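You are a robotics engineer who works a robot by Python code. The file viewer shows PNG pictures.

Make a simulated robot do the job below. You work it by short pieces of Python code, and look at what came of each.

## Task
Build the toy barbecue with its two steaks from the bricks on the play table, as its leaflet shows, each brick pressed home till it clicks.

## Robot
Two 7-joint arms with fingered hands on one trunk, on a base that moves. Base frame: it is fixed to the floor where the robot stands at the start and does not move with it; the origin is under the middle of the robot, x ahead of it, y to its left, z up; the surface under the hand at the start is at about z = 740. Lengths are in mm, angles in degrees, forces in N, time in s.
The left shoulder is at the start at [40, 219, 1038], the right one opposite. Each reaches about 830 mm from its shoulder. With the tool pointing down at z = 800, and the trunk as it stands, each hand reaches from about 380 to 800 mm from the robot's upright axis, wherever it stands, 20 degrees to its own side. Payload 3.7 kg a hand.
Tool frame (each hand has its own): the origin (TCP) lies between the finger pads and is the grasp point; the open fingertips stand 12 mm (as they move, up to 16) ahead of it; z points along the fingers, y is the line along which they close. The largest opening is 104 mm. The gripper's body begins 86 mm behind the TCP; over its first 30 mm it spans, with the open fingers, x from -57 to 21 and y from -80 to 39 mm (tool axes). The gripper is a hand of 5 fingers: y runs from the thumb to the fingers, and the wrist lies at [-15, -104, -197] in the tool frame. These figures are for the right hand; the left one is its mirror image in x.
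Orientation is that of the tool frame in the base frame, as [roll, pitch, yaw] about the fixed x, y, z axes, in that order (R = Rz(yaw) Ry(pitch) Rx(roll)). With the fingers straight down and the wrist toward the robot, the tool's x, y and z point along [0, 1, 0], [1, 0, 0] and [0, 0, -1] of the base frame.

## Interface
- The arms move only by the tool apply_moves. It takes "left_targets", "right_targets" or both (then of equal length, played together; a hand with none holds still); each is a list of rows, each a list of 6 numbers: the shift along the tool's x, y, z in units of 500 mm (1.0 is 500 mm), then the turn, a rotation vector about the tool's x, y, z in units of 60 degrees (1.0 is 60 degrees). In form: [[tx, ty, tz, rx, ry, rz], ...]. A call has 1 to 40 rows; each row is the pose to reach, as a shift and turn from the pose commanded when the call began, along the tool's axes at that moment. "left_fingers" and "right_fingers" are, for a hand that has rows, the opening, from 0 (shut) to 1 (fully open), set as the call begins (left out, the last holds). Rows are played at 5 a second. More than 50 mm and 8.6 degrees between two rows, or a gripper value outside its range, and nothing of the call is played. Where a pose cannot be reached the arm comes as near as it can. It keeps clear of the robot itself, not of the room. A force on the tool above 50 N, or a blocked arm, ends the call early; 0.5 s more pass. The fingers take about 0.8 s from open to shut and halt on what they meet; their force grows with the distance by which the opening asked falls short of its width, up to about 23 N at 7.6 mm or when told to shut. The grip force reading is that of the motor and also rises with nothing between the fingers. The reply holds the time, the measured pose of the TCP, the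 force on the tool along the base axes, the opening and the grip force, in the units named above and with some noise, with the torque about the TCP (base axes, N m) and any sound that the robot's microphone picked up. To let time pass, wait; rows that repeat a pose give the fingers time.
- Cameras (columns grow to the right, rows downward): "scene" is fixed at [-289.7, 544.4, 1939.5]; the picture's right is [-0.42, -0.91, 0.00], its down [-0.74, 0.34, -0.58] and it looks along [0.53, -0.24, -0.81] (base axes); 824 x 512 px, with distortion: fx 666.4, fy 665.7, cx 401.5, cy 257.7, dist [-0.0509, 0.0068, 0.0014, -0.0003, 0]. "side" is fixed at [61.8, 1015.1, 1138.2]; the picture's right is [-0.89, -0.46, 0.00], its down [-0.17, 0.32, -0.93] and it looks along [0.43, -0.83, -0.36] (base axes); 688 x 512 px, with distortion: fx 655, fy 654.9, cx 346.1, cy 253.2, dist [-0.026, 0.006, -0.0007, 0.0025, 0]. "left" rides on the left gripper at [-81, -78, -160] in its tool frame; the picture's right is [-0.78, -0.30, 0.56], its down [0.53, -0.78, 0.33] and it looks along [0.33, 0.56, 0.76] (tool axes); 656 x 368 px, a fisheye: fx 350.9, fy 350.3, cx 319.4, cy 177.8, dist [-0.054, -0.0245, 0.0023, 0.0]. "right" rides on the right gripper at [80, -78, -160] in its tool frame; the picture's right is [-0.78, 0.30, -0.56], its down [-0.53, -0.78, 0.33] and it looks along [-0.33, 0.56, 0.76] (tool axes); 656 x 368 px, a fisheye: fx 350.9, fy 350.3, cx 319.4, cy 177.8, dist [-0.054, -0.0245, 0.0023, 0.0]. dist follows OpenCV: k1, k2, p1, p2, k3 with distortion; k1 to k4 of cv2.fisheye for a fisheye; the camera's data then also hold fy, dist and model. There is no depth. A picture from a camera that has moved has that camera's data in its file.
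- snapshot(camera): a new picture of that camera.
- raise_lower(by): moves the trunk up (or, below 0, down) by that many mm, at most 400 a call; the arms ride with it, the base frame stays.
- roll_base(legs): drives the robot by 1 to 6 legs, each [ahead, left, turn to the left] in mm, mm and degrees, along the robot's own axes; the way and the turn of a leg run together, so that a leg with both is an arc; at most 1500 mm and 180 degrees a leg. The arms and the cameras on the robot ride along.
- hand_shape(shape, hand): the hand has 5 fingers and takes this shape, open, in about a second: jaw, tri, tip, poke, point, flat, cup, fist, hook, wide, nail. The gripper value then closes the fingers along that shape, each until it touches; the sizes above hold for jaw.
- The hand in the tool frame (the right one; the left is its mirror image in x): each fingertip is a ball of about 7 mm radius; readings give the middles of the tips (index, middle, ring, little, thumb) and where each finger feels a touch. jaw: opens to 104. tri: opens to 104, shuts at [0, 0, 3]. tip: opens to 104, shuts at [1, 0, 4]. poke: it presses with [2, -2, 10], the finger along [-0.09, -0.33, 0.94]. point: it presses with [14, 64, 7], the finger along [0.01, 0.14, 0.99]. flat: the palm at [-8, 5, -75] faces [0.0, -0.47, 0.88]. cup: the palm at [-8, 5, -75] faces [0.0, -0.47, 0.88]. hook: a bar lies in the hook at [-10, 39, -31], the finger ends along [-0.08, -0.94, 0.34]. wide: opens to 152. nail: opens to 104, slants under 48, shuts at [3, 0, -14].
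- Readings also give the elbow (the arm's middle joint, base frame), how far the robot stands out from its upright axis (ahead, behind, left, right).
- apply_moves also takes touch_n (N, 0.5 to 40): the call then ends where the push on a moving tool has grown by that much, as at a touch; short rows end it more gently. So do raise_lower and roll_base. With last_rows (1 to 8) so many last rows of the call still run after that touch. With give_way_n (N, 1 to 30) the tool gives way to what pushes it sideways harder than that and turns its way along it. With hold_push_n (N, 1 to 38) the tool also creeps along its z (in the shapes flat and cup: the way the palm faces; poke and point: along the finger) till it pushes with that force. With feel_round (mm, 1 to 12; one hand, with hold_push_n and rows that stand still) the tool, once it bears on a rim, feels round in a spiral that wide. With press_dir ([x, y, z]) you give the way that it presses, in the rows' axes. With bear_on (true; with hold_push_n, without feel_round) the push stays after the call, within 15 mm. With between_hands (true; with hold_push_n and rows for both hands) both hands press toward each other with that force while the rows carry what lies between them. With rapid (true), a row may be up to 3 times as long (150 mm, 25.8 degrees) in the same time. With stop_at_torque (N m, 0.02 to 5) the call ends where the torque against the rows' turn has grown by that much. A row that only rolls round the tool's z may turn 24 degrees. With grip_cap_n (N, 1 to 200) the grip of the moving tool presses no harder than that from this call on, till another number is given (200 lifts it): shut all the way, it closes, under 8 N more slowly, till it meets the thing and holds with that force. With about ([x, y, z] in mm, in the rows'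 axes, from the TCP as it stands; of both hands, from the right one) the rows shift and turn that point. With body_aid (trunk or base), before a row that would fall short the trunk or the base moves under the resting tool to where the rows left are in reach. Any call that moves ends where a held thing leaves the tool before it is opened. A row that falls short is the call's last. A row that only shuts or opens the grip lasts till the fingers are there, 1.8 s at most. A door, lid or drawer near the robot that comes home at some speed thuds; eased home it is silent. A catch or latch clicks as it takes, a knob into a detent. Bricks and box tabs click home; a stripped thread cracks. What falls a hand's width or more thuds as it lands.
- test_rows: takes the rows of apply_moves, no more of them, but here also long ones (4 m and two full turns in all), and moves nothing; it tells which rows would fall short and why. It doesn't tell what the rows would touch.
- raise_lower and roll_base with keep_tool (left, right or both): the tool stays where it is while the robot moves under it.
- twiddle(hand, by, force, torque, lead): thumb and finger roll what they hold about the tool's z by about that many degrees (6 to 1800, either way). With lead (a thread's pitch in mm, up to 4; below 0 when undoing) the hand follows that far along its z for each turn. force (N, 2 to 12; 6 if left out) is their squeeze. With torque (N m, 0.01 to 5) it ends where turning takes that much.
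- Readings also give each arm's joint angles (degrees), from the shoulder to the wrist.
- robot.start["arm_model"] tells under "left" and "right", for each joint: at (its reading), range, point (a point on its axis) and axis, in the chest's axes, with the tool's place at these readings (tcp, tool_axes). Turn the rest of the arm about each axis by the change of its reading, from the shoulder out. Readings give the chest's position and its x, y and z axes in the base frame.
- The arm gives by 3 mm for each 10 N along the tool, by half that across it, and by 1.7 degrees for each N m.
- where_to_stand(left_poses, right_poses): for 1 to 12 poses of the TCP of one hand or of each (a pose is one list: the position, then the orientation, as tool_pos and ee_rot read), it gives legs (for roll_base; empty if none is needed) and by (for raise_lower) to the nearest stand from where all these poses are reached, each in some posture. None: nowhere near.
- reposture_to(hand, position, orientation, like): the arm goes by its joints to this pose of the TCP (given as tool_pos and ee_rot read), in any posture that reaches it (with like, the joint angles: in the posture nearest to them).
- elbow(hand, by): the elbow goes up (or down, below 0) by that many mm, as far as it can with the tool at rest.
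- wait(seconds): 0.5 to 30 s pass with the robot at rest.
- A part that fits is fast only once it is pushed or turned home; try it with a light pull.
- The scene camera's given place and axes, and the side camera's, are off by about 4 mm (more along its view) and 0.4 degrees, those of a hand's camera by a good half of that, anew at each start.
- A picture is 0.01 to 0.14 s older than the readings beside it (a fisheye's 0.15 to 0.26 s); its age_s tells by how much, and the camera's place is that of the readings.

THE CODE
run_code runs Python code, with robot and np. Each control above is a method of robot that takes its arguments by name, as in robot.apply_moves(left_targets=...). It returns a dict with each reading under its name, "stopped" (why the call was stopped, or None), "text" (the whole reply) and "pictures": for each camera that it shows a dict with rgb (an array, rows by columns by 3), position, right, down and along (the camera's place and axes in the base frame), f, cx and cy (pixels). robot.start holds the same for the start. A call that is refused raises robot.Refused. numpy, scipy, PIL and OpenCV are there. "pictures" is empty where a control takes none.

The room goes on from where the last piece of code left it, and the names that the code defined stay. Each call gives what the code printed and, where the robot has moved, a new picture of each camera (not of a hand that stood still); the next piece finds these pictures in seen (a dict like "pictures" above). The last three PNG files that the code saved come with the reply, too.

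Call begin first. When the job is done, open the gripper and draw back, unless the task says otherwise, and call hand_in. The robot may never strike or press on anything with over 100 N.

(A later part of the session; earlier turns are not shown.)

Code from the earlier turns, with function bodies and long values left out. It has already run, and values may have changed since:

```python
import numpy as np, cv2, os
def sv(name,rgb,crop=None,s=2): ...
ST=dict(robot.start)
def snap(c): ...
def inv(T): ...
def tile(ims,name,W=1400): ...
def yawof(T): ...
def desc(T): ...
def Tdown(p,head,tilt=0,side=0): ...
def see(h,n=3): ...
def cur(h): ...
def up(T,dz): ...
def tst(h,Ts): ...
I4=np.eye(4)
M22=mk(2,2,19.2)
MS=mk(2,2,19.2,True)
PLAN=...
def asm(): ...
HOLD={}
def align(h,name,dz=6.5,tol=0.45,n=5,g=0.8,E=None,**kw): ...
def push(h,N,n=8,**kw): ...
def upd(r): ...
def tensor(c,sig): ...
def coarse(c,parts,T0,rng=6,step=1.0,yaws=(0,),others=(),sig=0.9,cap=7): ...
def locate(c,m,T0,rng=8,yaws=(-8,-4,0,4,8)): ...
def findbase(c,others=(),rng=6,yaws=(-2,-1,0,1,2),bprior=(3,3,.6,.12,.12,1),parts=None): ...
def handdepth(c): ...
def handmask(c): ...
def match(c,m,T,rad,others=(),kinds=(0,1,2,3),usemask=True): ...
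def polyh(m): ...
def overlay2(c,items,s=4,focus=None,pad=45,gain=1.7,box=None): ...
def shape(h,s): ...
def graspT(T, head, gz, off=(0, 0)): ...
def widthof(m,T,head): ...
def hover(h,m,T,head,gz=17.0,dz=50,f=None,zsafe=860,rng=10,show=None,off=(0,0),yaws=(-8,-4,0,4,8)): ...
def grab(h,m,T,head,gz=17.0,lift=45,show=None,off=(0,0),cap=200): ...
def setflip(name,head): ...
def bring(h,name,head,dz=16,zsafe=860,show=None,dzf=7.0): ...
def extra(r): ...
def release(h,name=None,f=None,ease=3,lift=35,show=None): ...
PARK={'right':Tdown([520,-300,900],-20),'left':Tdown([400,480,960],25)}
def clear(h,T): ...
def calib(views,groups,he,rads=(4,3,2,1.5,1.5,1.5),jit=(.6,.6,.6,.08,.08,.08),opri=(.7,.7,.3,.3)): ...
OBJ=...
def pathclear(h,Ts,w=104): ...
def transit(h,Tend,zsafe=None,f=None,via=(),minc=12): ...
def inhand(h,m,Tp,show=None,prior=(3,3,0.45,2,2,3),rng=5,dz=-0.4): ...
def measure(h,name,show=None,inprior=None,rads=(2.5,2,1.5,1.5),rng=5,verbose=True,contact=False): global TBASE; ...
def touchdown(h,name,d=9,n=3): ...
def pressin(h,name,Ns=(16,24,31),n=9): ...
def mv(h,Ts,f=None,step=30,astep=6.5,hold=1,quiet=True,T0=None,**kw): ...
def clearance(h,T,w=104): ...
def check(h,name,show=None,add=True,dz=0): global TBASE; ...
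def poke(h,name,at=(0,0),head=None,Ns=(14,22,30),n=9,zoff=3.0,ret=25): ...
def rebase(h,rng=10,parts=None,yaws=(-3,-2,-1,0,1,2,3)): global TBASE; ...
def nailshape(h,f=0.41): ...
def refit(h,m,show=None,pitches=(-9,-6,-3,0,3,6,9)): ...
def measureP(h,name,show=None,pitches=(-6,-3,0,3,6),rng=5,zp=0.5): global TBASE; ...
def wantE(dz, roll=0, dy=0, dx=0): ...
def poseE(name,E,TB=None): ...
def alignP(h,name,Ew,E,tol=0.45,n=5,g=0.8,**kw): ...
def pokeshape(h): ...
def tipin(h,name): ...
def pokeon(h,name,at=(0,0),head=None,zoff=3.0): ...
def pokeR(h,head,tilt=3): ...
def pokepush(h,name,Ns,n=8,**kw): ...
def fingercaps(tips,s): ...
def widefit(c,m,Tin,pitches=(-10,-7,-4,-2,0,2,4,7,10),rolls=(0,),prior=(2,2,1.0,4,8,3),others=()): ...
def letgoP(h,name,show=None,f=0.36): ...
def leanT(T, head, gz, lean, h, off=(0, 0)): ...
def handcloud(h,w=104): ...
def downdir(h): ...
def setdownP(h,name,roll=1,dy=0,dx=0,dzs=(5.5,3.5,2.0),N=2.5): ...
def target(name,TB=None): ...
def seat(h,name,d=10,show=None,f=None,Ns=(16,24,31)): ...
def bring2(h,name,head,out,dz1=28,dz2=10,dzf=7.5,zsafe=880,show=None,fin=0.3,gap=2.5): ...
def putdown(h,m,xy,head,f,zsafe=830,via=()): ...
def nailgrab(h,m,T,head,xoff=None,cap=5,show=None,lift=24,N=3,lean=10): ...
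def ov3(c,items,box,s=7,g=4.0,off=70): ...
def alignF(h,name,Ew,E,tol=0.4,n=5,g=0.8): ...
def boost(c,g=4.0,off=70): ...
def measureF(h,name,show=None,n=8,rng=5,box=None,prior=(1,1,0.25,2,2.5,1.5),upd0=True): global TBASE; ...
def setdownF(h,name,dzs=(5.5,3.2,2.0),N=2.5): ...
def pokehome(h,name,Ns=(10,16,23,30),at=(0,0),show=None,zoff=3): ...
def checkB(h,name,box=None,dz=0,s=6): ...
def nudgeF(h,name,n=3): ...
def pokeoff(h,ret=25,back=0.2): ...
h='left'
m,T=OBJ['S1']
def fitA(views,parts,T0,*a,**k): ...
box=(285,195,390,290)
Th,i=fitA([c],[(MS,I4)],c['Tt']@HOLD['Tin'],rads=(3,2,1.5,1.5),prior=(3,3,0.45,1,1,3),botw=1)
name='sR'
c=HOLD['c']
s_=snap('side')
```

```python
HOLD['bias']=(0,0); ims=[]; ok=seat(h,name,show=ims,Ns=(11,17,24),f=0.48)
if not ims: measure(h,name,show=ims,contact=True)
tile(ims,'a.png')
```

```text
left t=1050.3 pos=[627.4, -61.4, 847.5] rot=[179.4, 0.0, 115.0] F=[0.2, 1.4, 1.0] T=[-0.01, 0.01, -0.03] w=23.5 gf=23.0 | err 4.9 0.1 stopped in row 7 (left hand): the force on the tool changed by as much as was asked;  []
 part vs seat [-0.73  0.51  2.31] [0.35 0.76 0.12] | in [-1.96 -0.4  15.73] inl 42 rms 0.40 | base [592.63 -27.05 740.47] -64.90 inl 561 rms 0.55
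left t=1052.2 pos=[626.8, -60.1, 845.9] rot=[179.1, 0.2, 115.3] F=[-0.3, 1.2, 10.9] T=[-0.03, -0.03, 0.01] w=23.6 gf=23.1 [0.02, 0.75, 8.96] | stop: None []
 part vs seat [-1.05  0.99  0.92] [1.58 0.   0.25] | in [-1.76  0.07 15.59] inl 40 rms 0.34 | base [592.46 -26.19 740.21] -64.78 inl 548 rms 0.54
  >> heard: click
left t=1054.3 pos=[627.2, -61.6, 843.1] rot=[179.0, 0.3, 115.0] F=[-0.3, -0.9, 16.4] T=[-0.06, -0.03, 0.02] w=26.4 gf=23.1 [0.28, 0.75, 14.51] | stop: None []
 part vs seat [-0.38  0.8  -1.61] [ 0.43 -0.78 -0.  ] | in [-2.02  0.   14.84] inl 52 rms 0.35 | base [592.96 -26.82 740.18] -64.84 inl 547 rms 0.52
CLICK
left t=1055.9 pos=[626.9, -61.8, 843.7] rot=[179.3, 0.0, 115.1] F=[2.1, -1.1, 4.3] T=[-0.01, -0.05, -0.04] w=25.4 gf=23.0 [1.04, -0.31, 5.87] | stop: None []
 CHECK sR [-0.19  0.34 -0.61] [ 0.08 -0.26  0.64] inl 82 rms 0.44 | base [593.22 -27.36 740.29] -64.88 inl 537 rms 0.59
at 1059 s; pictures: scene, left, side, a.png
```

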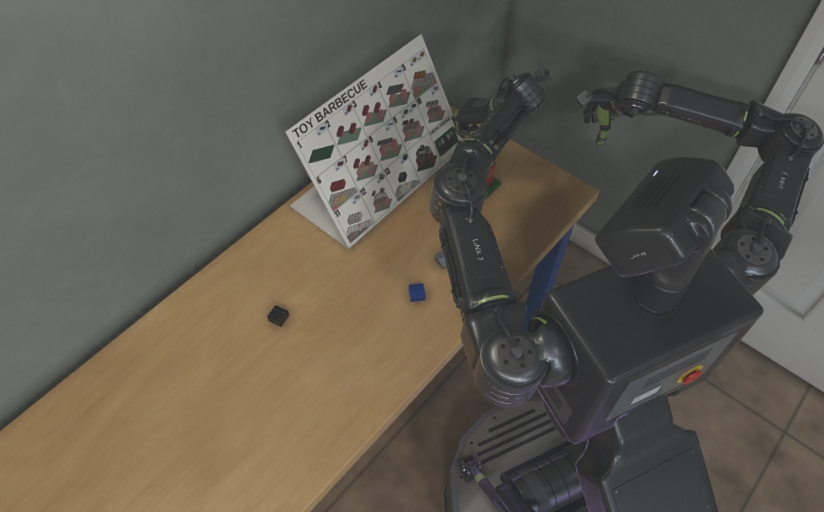

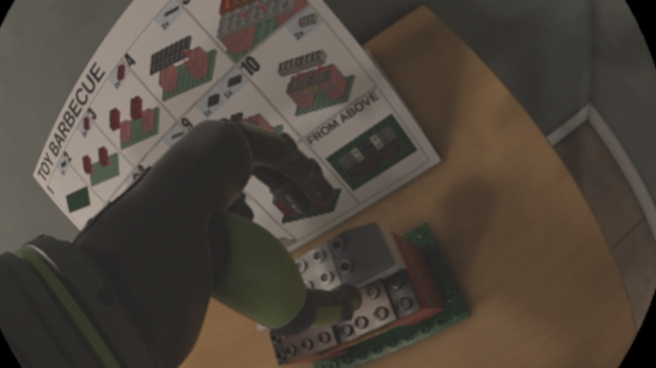

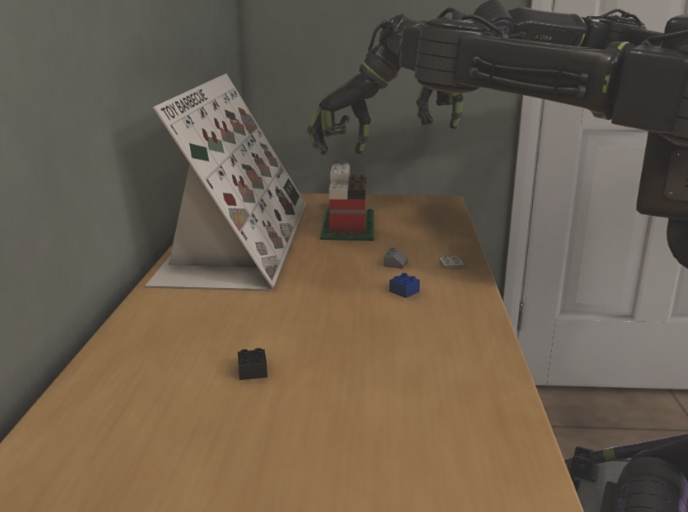

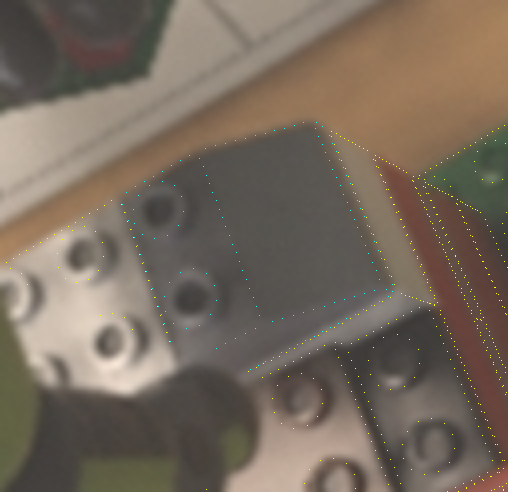

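```python
m,T=OBJ['S2']; head=-81.7; ims=[]
mv(h,[up(cur(h),20),Tdown([480,90,900],-10)],hold=0)
T=hover(h,m,T,head,gz=14.5,zsafe=860,show=ims,off=(3.5,0),f=0.5,dz=45)
print(tst(h,[Tdown([440,109,800],-123),Tdown([440,109,755],-123)]))
grab(h,m,T,head,gz=14.5,show=ims,off=(3.5,0),lift=30); tile(ims,'a.png')
```

```text
found xyz=[438.47 107.16 740.4 ] rpy=[   0.      0.   -171.17] inl 97 rms 0.40
every row is in reach
 found xyz=[438.49 107.09 740.4 ] rpy=[   0.     0.  -171.2] inl 89 rms 0.43
 before grip xyz=[-3.08 -0.73 14.82] rpy=[ 179.94   -0.19 -179.97]
  left t=1068.3 pos=[440.8, 107.5, 755.4] rot=[179.9, 0.1, 9.0] F=[0.7, 0.5, 0.5] T=[-0.05, -0.02, -0.06] w=25.0 gf=23.3 [[-9.1, 15.5, 3.8], [9.0, 14.9, 2.8], None, None, [-0.2, -17.2, 3.1]]
 in hand xyz=[-3.24 -1.21 14.51] rpy=[ 179.5     0.   -177.94] inl 60 rms 0.39 w 24.1 22.8
at 1070 s; pictures: scene, left, side, a.png
```

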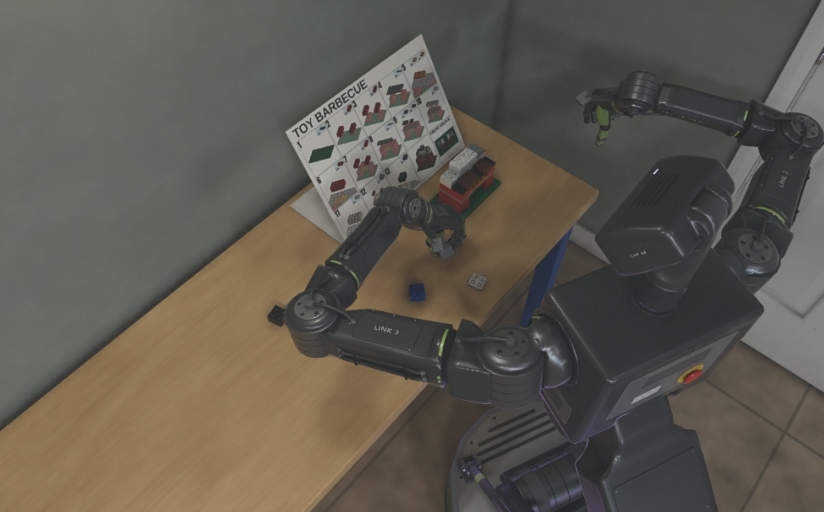

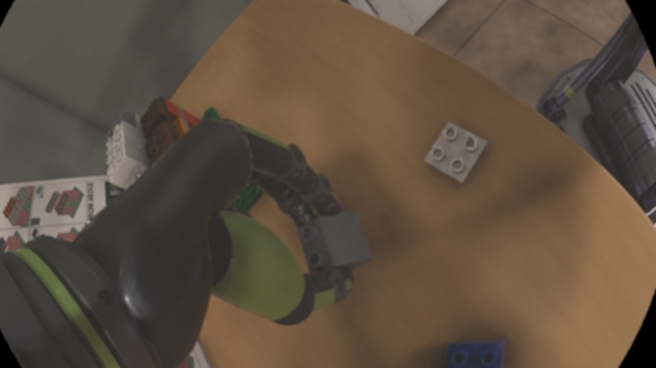

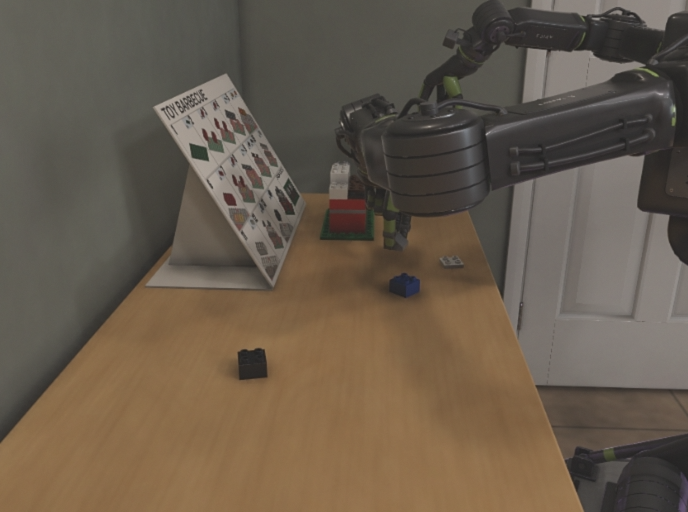

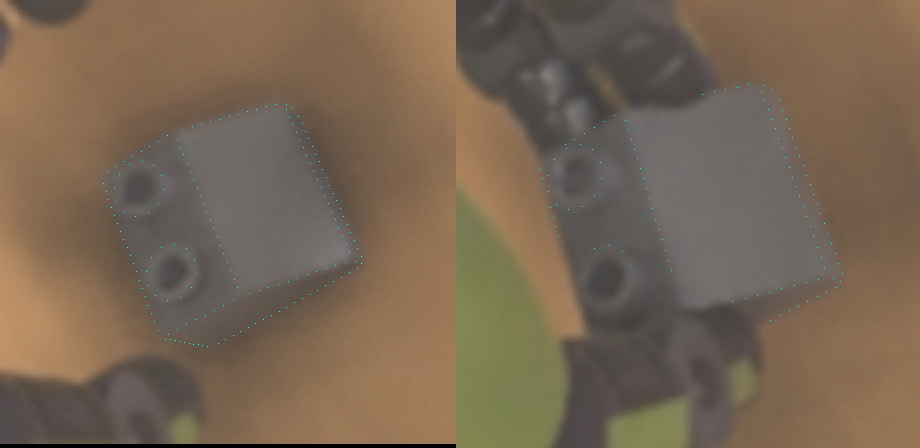

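```python
T=putdown(h,m,(440,112),-122,0.48,zsafe=790); OBJ['S2']=(m,T)
mv(h,[up(cur(h),40),Tdown([450,220,880],-50),Tdown([440,420,885],10),Tdown([420,560,890],30)],hold=1)
head=yawof(T)-90; print(head)
Gs=graspT(T,head,14.5,(-3.5,0)); print((inv(T)@Gs)[:3,3], tst('right',[Tdown([470,-100,900],20),up(Gs,130),Gs]))
```

```text
left t=1074.1 pos=[440.0, 114.0, 753.8] rot=[-179.5, -0.1, -31.6] F=[-0.3, -0.4, 1.3] T=[-0.04, 0.03, -0.04] w=24.1 gf=22.8 | err 3.4 0.4 stopped in row 9 (left hand): the force on the tool changed by as much as was asked;  []
 put xyz=[437.52 115.39 740.4 ] rpy=[  0.     0.   147.91] inl 103 rms 0.42
57.90534786463155
[-3.5  0.  14.5] every row is in reach
at 1085 s; pictures: scene, left, side
```

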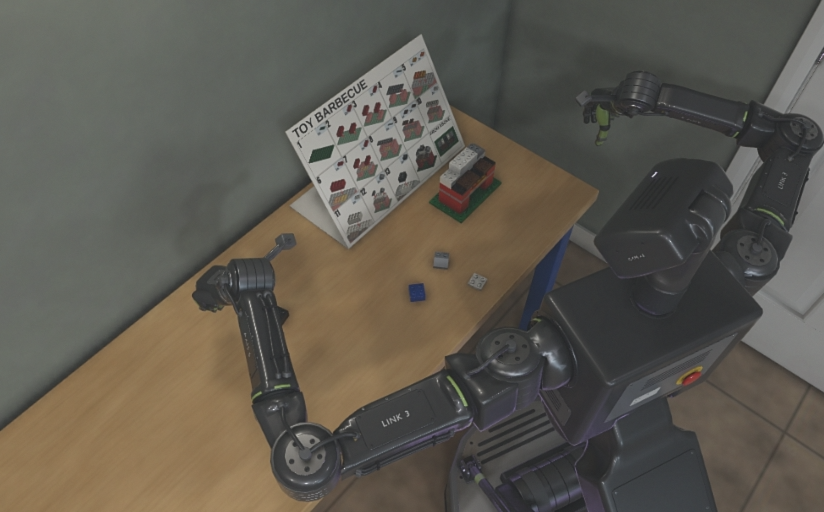

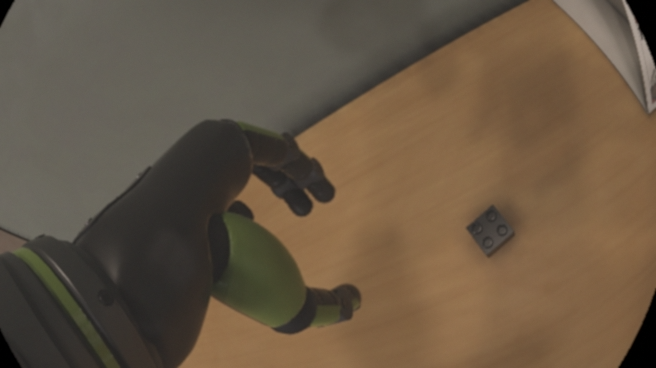

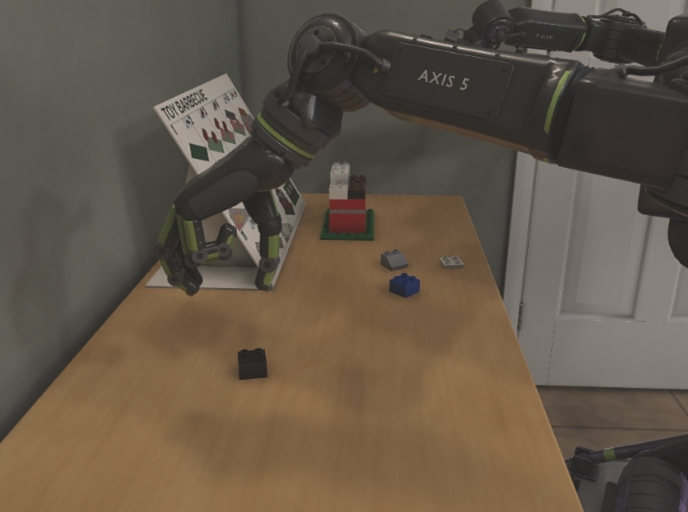

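```python
h='right'; ims=[]
mv(h,[Tdown([470,-100,900],20)],hold=0)
T=hover(h,m,T,head,gz=14.5,zsafe=890,show=ims,off=(-3.5,0),f=0.5,dz=45)
grab(h,m,T,head,gz=14.5,show=ims,off=(-3.5,0),lift=45); tile(ims,'b.png')
name='sL'; HOLD['TB']=None
E=bring2(h,name,25,out=(-1,0),dz1=30,dz2=13,zsafe=895,fin=0.3)
c=HOLD['c']; tile([ov3(c,[(m,HOLD['Th'])]+[(a,HOLD['TB']@b) for a,b in asm()],(210,170,390,330),s=6,g=2.2,off=30)],'a.png'); print(ST['right_touch'])
```

```text
found xyz=[437.37 115.58 740.4 ] rpy=[  0.     0.   147.51] inl 97 rms 0.45
 found xyz=[437.95 115.89 740.4 ] rpy=[  0.     0.   147.65] inl 110 rms 0.40
 before grip xyz=[ 4.62 -0.12 13.8 ] rpy=[-179.99    0.09    0.34]
  right t=1093.4 pos=[442.7, 115.4, 754.9] rot=[180.0, 0.1, 147.7] F=[0.3, 0.6, 1.1] T=[0.01, -0.01, -0.01] w=24.8 gf=23.4 [[9.5, 14.2, 3.9], [-10.0, 13.8, 2.8], None, None, [0.0, -17.0, 3.6]]
 in hand xyz=[ 3.86 -1.52 13.57] rpy=[-179.3    -1.21   -0.62] inl 73 rms 0.41 w 24.3 22.7
 part vs seat [-0.17 -0.39 27.49] [ 0.07 -0.17  0.03] | in [ 3.84 -1.53 13.59] inl 71 rms 0.43 | base [593.15 -27.94 740.95] -64.78 inl 782 rms 0.51
 part vs seat [ 0.35 -0.53 13.97] [ 0.03 -0.13  0.01] | in [ 3.78 -1.5  13.6 ] inl 72 rms 0.40 | base [592.1  -28.   741.54] -64.74 inl 746 rms 0.52
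 part vs seat [0.16 0.12 7.53] [-0.05 -0.17 -0.03] | in [ 3.89 -1.52 13.59] inl 71 rms 0.43 | base [593.38 -27.92 741.04] -64.76 inl 764 rms 0.51
 part vs seat [ 0.96 -0.08  7.4 ] [ 0.03 -0.13  0.02] | in [ 3.82 -1.53 13.6 ] inl 75 rms 0.39 | base [593.2  -28.05 741.25] -64.75 inl 755 rms 0.53
 part vs seat [0.2  0.12 6.94] [ 0.08 -0.17  0.06] | in [ 3.83 -1.55 13.6 ] inl 69 rms 0.43 | base [591.83 -26.67 740.51] -64.78 inl 771 rms 0.52
[[9.1, 13.9, 3.6], [-9.8, 14.1, 2.2], None, None, [0.6, -17.2, 3.1]]
at 1102 s; pictures: scene, right, side, b.png, a.png
```

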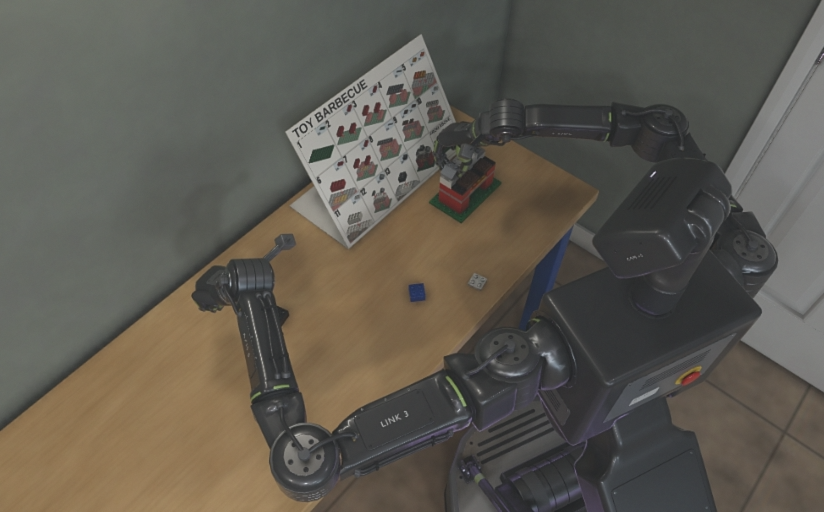

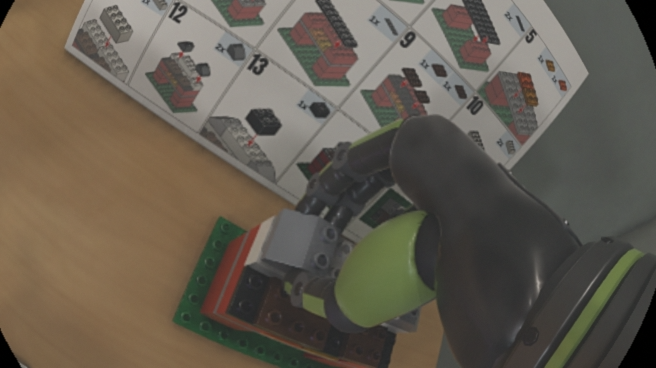

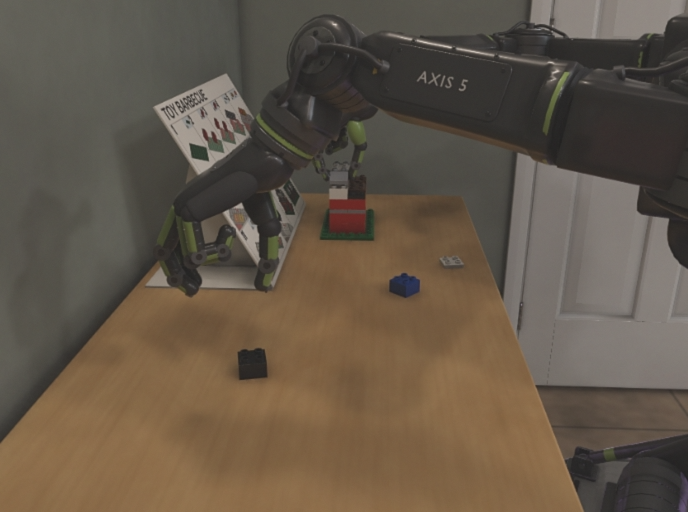

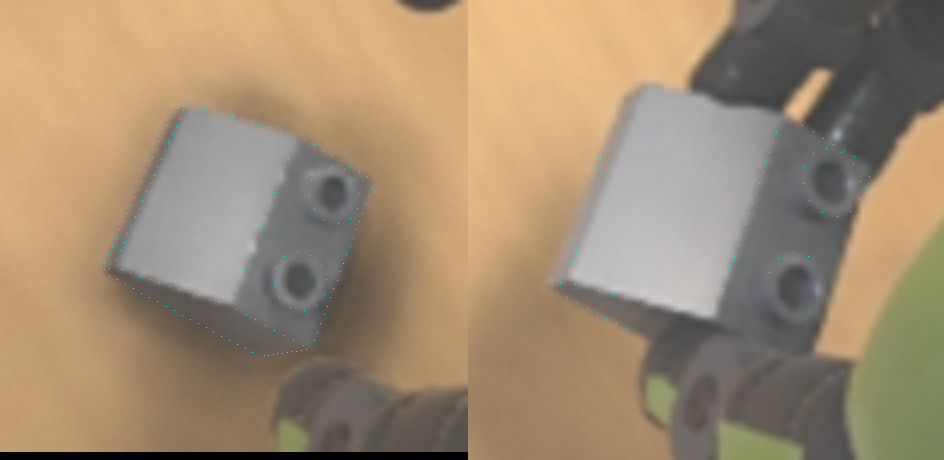

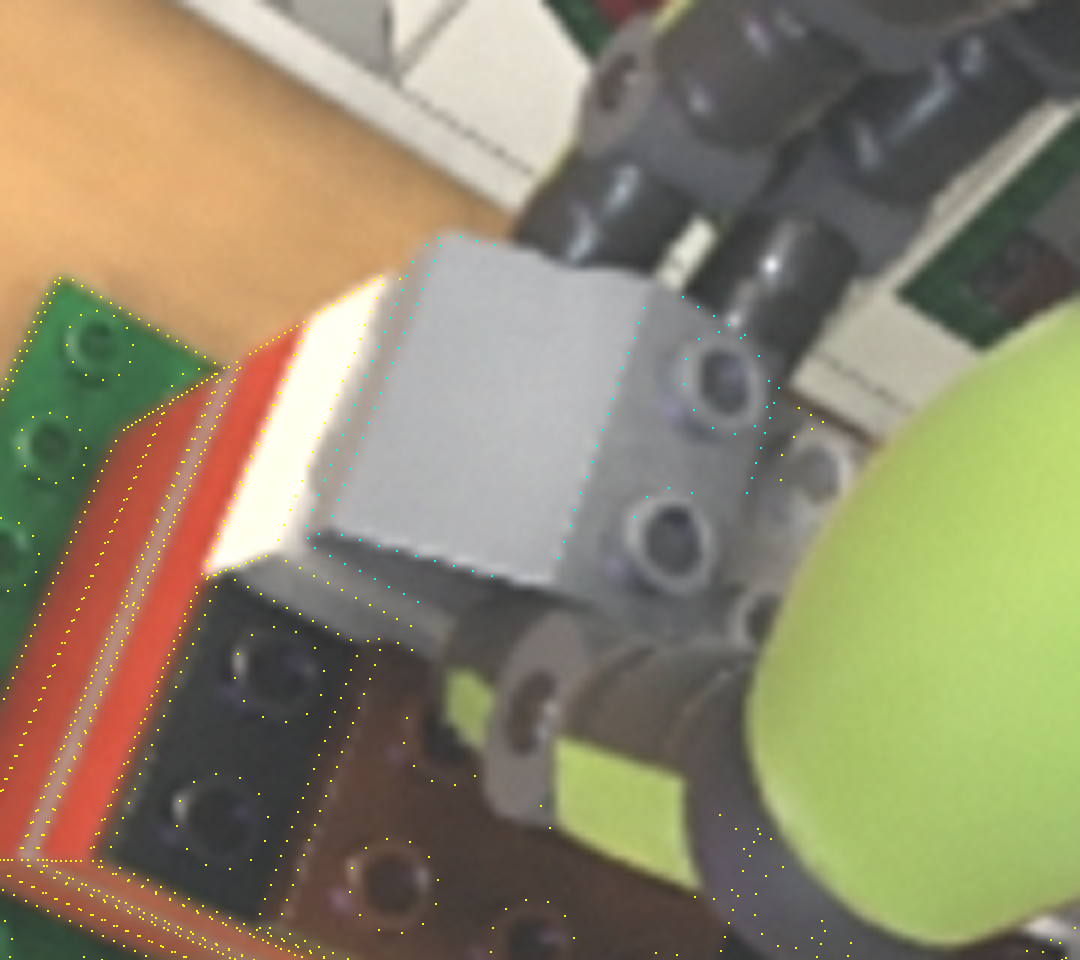

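```python
HOLD['bias']=(0,0); ims=[]; ok=seat(h,name,show=ims,Ns=(11,17,24),f=0.48)
if not ims: measure(h,name,show=ims,contact=True)
tile(ims,'a.png')
```

```text
right t=1104.3 pos=[590.7, 20.6, 846.8] rot=[179.3, -1.3, 114.6] F=[-0.9, 0.2, 1.4] T=[0.0, 0.01, -0.01] w=24.4 gf=23.0 | err 6.5 0.1 stopped in row 8 (right hand): the force on the tool changed by as much as was asked; []
 part vs seat [-0.3  -0.29  2.8 ] [ 0.57 -0.75  0.01] | in [ 3.58 -1.57 13.6 ] inl 72 rms 0.39 | base [593.21 -27.05 740.42] -64.75 inl 769 rms 0.52
right t=1106.2 pos=[589.9, 20.2, 843.3] rot=[179.2, -1.2, 114.6] F=[0.0, -0.6, 8.5] T=[0.02, 0.05, -0.01] w=24.8 gf=23.1 [-0.55, -0.83, 8.19] | stop: None []
 part vs seat [-0.47 -0.54  0.28] [ 0.63 -1.74  0.11] | in [ 3.47 -1.37 13.42] inl 75 rms 0.39 | base [592.5  -26.66 740.46] -64.73 inl 750 rms 0.52
  >> heard: click
right t=1108.2 pos=[591.0, 20.3, 843.7] rot=[179.1, -1.1, 114.6] F=[-1.2, -1.5, 16.6] T=[-0.05, 0.12, 0.03] w=25.4 gf=23.2 [-1.13, -0.92, 15.21] | stop: None []
 part vs seat [-0.82 -0.9  -1.2 ] [-0.06  0.52 -0.1 ] | in [ 2.69 -1.32 13.01] inl 74 rms 0.41 | base [592.4  -27.32 741.52] -64.67 inl 787 rms 0.52
CLICK
right t=1109.9 pos=[590.8, 19.8, 843.5] rot=[179.5, -1.0, 114.5] F=[-0.3, -0.4, 4.3] T=[0.0, 0.01, -0.04] w=24.4 gf=22.7 [0.01, 0.29, 6.28] | stop: None []
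 CHECK sL [-0.71 -0.55 -0.42] [-0.12  1.09 -0.18] inl 116 rms 0.31 | base [592.23 -27.13 741.22] -64.87 inl 781 rms 0.50
at 1113 s; pictures: scene, right, side, a.png
```

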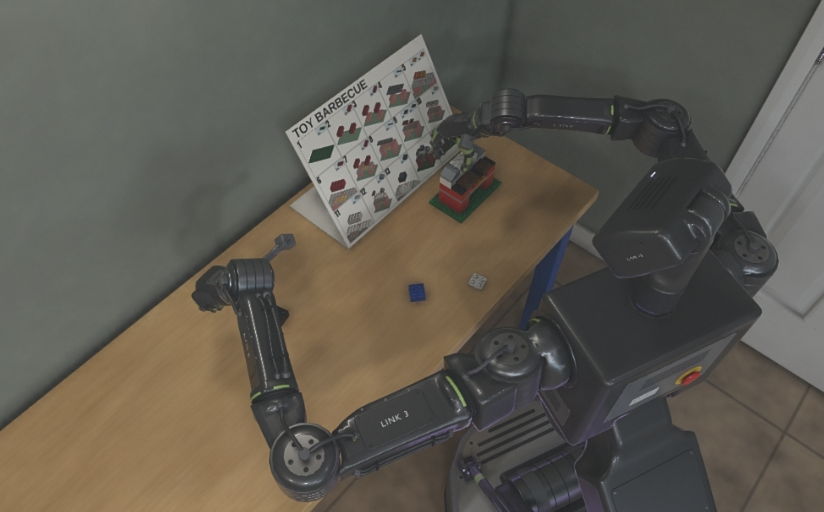

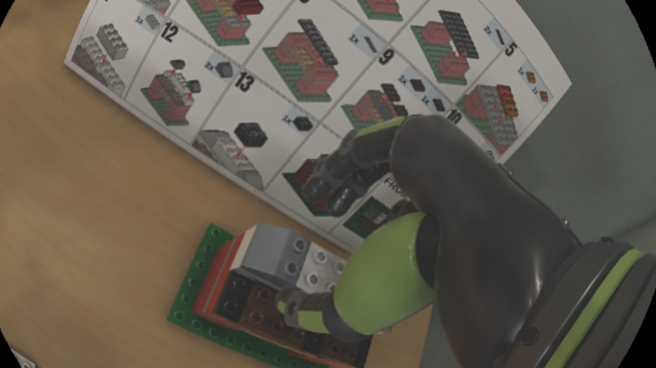

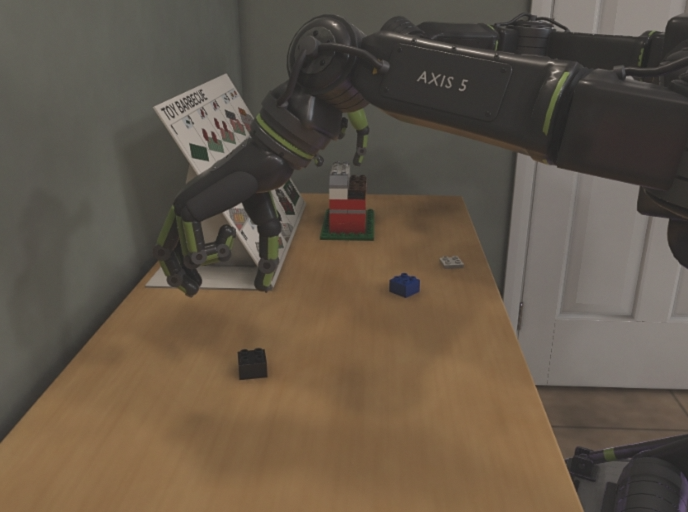

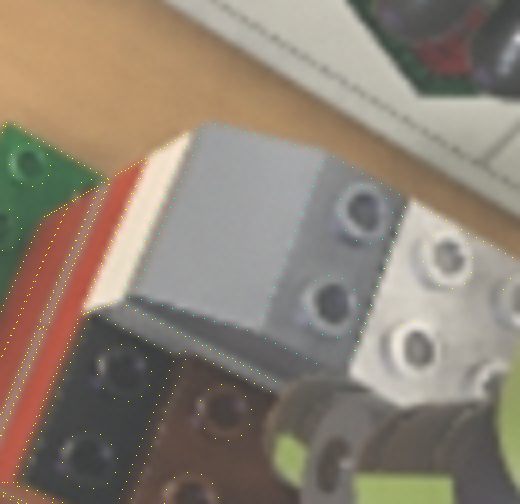

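```python
transit('right',PARK['right'],915)
h='left'; m,T=OBJ['K']; assert m is M22; head=40; ims=[]
T=hover(h,m,T,head,gz=18,zsafe=860,show=ims,rng=12,yaws=(-12,-8,-4,0,4,8,12)); tile(ims,'a.png')
```

```text
found xyz=[453.47 484.23 740.4 ] rpy=[ 0.    0.   38.41] inl 111 rms 0.44
at 1118 s; pictures: scene, right, left, side, a.png
```

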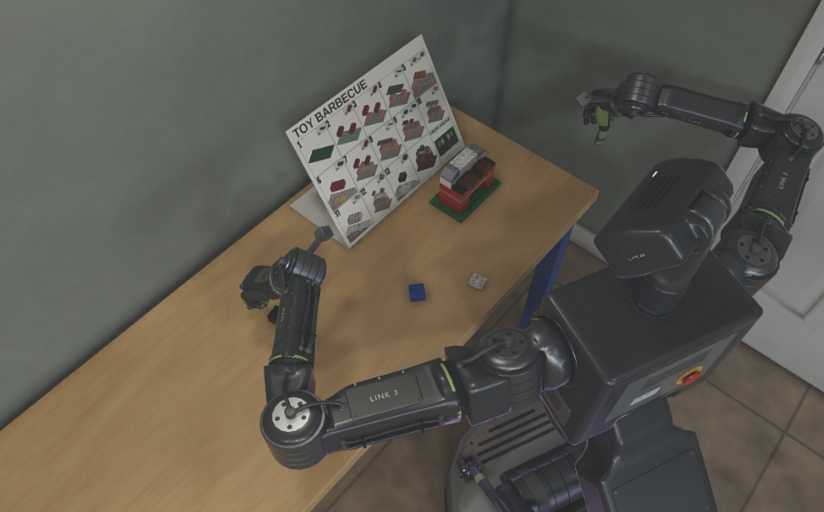

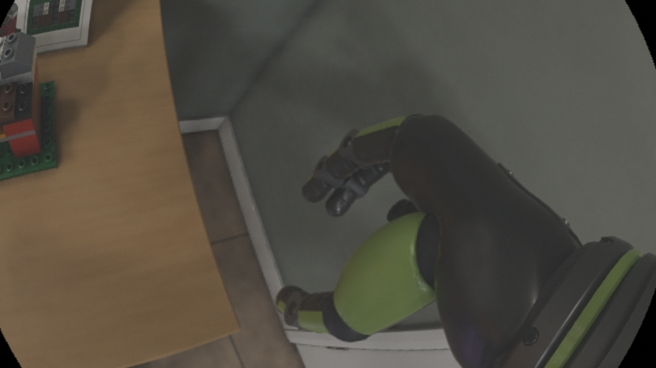

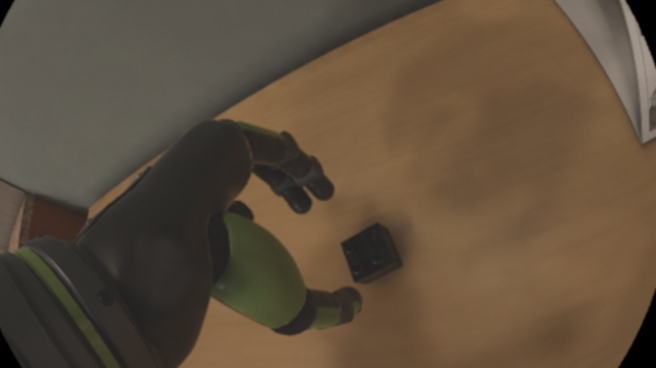

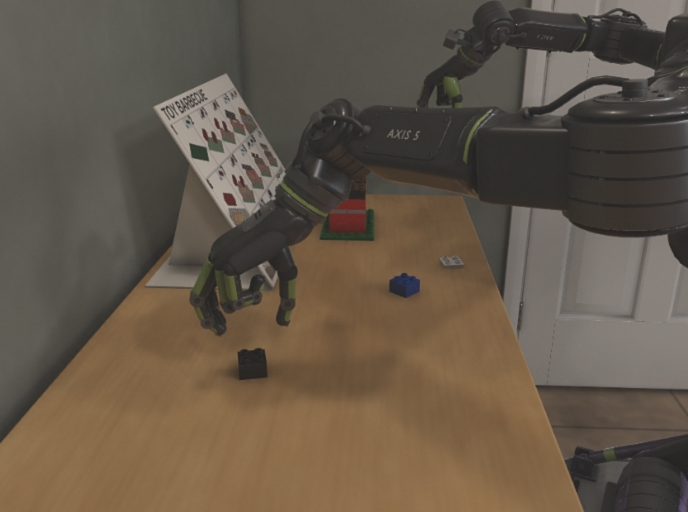

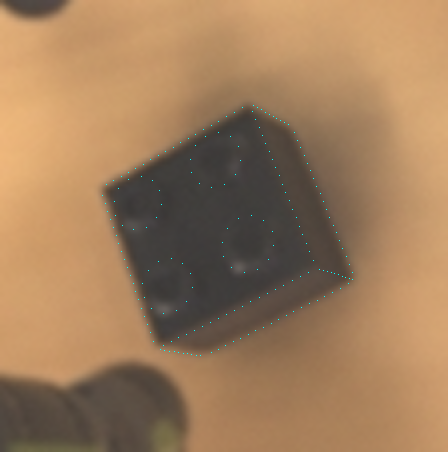

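```python
ims=[]; grab(h,m,T,38.4,gz=17.5,show=ims); tile(ims,'b.png')
name='chim'; HOLD['bias']=(0,0); HOLD['TB']=None
mv(h,[up(cur(h),50),Tdown([450,250,900],28)],hold=0)
E=bring(h,name,25,dz=18,zsafe=905)
c=HOLD['c']; tile([ov3(c,[(m,HOLD['Th'])]+[(a,HOLD['TB']@b) for a,b in asm()],(260,170,440,330),s=6,g=2.8,off=40)],'a.png'); print(ST['left_touch'])
s_=snap('side'); sv('c.png',np.clip(s_['rgb']*1.6,0,255),crop=(305,110,400,250),s=6)
```

```text
found xyz=[451.79 485.25 740.4 ] rpy=[ 0.    0.   38.62] inl 106 rms 0.41
 before grip xyz=[-1.18 -0.85 17.59] rpy=[179.63  -0.04  90.28]
  left t=1123.3 pos=[451.5, 484.7, 758.0] rot=[-179.5, -0.1, 128.8] F=[0.6, 0.2, 0.2] T=[0.01, 0.01, 0.03] w=24.2 gf=22.8 [[-9.3, 15.2, 3.0], [8.1, 14.8, 2.9], None, None, [0.1, -16.2, 3.2]]
 in hand xyz=[ 0.16 -0.61 17.28] rpy=[-177.86   -0.41   91.89] inl 51 rms 0.48 w 24.1 22.9
 part vs seat [-2.66 -0.48 16.06] [-0.04 -0.35 -0.54] | in [ 0.3  -0.66 17.3 ] inl 57 rms 0.45 | base [592.47 -26.48 740.16] -64.82 inl 722 rms 0.57
 part vs seat [0.75 0.41 7.24] [-0.32  0.1   0.08] | in [ 0.27 -0.67 17.3 ] inl 58 rms 0.45 | base [592.26 -26.93 739.91] -64.87 inl 736 rms 0.57
 part vs seat [ 0.08 -0.82  6.95] [-0.38  0.12 -0.08] | in [ 0.25 -0.68 17.29] inl 58 rms 0.47 | base [592.93 -26.99 739.98] -64.81 inl 682 rms 0.60
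 part vs seat [0.23 0.53 7.59] [0.5  0.08 0.12] | in [ 0.24 -0.65 17.3 ] inl 58 rms 0.46 | base [592.31 -26.35 740.31] -64.89 inl 738 rms 0.57
 part vs seat [0.08 0.82 6.9 ] [ 0.25 -0.13  0.11] | in [ 0.29 -0.68 17.3 ] inl 56 rms 0.48 | base [591.64 -27.44 739.43] -64.84 inl 726 rms 0.57
 part vs seat [-0.7  -0.7   6.67] [-0.08  0.24  0.22] | in [ 0.2  -0.76 17.31] inl 56 rms 0.44 | base [592.65 -25.79 740.08] -64.99 inl 710 rms 0.57
[[-8.7, 14.9, 3.9], [9.4, 16.4, 5.2], None, None, [-0.2, -15.7, 2.9]]
at 1136 s; pictures: scene, left, side, b.png, a.png, c.png
```

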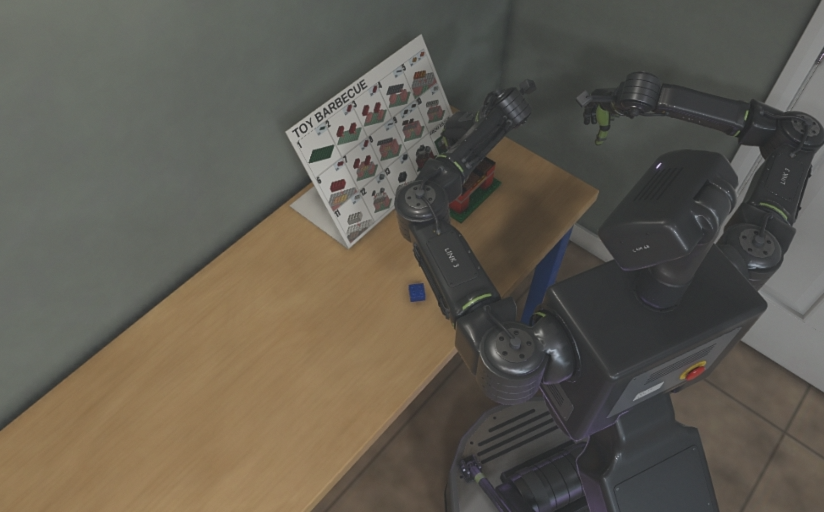

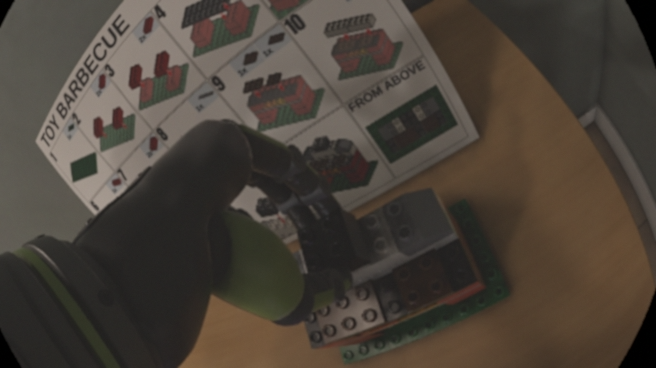

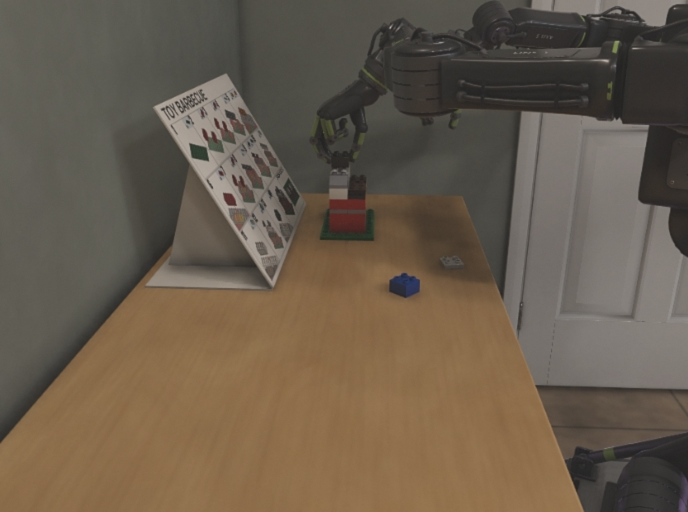

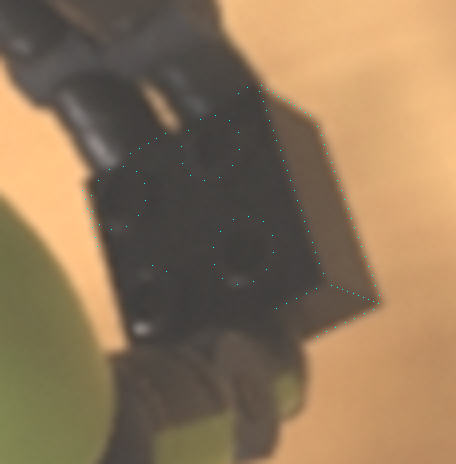

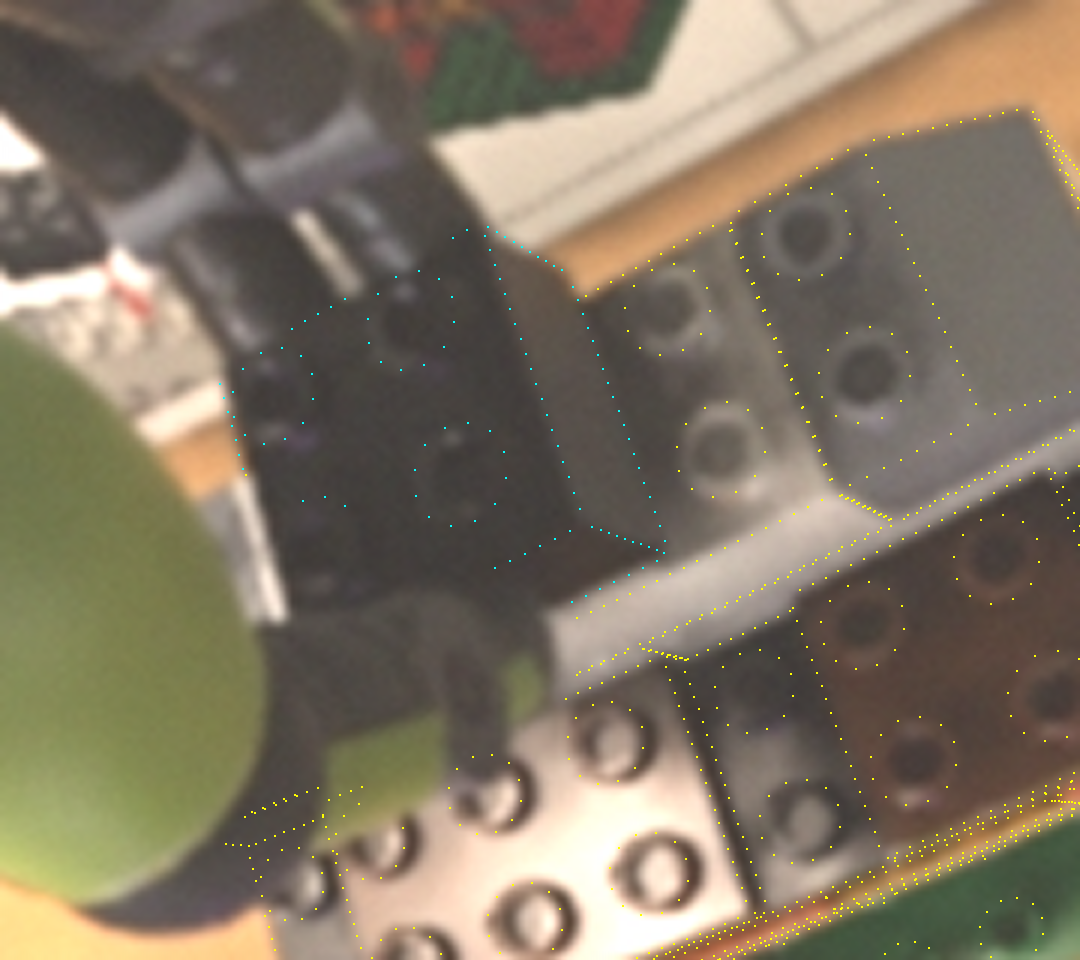

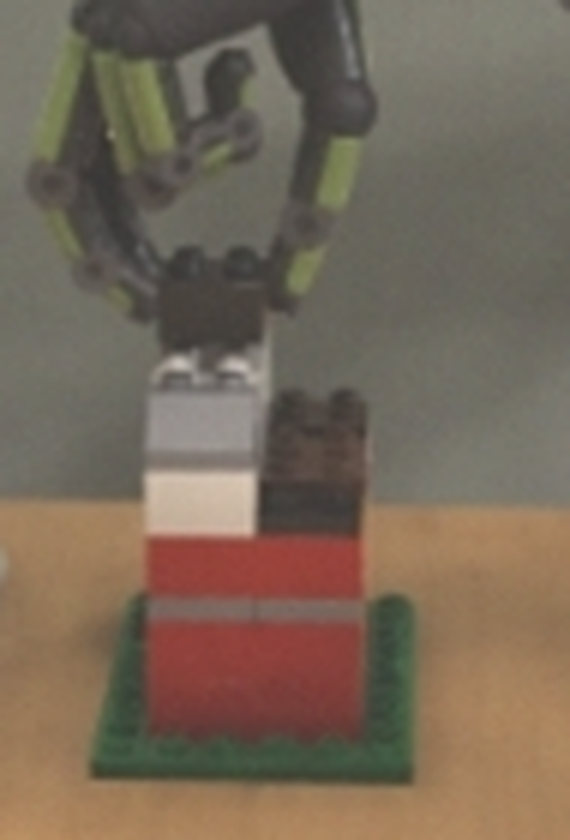

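```python
E=align(h,name,dz=6.5,E=E,tol=0.5,n=4,g=0.55)
ims=[]; ok=seat(h,name,show=ims,Ns=(11,17,24),f=0.5)
if not ims: measure(h,name,show=ims,contact=True)
tile(ims,'a.png')
```

```text
part vs seat [0.78 0.02 6.76] [-0.1   0.16 -0.01] | in [ 0.17 -0.71 17.3 ] inl 54 rms 0.46 | base [592.89 -25.99 740.3 ] -64.98 inl 733 rms 0.58
 part vs seat [0.42 0.42 6.38] [ 0.1  -0.11 -0.07] | in [ 0.25 -0.71 17.3 ] inl 55 rms 0.42 | base [592.73 -26.99 739.78] -64.82 inl 727 rms 0.58
 part vs seat [ 0.25 -0.13  6.55] [ 0.04 -0.07 -0.03] | in [ 0.17 -0.74 17.29] inl 52 rms 0.47 | base [592.8  -26.48 739.68] -64.75 inl 678 rms 0.59
left t=1141.0 pos=[607.5, -21.3, 868.4] rot=[179.4, 1.7, 117.2] F=[1.1, -0.9, 0.7] T=[0.02, 0.04, -0.01] w=23.9 gf=23.2 | err 6.4 0.1 stopped in row 7 (left hand): the force on the tool changed by as much as was asked;  []
 part vs seat [-0.06  0.01  3.1 ] [-0.71  0.08  0.54] | in [ 0.4  -0.85 17.58] inl 49 rms 0.46 | base [592.66 -27.32 740.44] -65.03 inl 734 rms 0.54
left t=1143.0 pos=[607.0, -19.9, 866.8] rot=[179.2, 2.0, 117.0] F=[-2.8, 1.5, 10.3] T=[0.03, 0.06, 0.02] w=24.5 gf=23.0 [-1.18, 0.61, 8.94] | stop: None []
 part vs seat [-0.31 -0.09  2.02] [-1.03  0.1   0.55] | in [ 0.46 -1.5  17.  ] inl 45 rms 0.45 | base [592.63 -27.11 740.39] -64.87 inl 727 rms 0.54
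  >> heard: click
left t=1145.0 pos=[607.8, -20.2, 865.2] rot=[179.1, 2.1, 117.2] F=[-4.1, 1.8, 15.9] T=[0.0, 0.05, 0.05] w=24.1 gf=22.5 [-1.98, 1.33, 14.85] | stop: None []
 part vs seat [ 0.32  0.33 -1.1 ] [-0.41  0.06  0.66] | in [ 1.07 -0.99 16.9 ] inl 47 rms 0.37 | base [592.34 -26.8  740.35] -64.81 inl 725 rms 0.55
CLICK
left t=1146.5 pos=[607.2, -19.4, 866.3] rot=[179.3, 1.9, 117.4] F=[-0.6, 1.1, 2.6] T=[0.02, -0.05, -0.03] w=23.6 gf=22.9 [-1.5, 1.38, 5.94] | stop: None []
 CHECK chim [-0.21  0.31 -1.15] [-0.47 -0.24  0.03] inl 72 rms 0.36 | base [593.31 -27.43 739.55] -64.77 inl 734 rms 0.59
at 1150 s; pictures: scene, left, side, a.png
```

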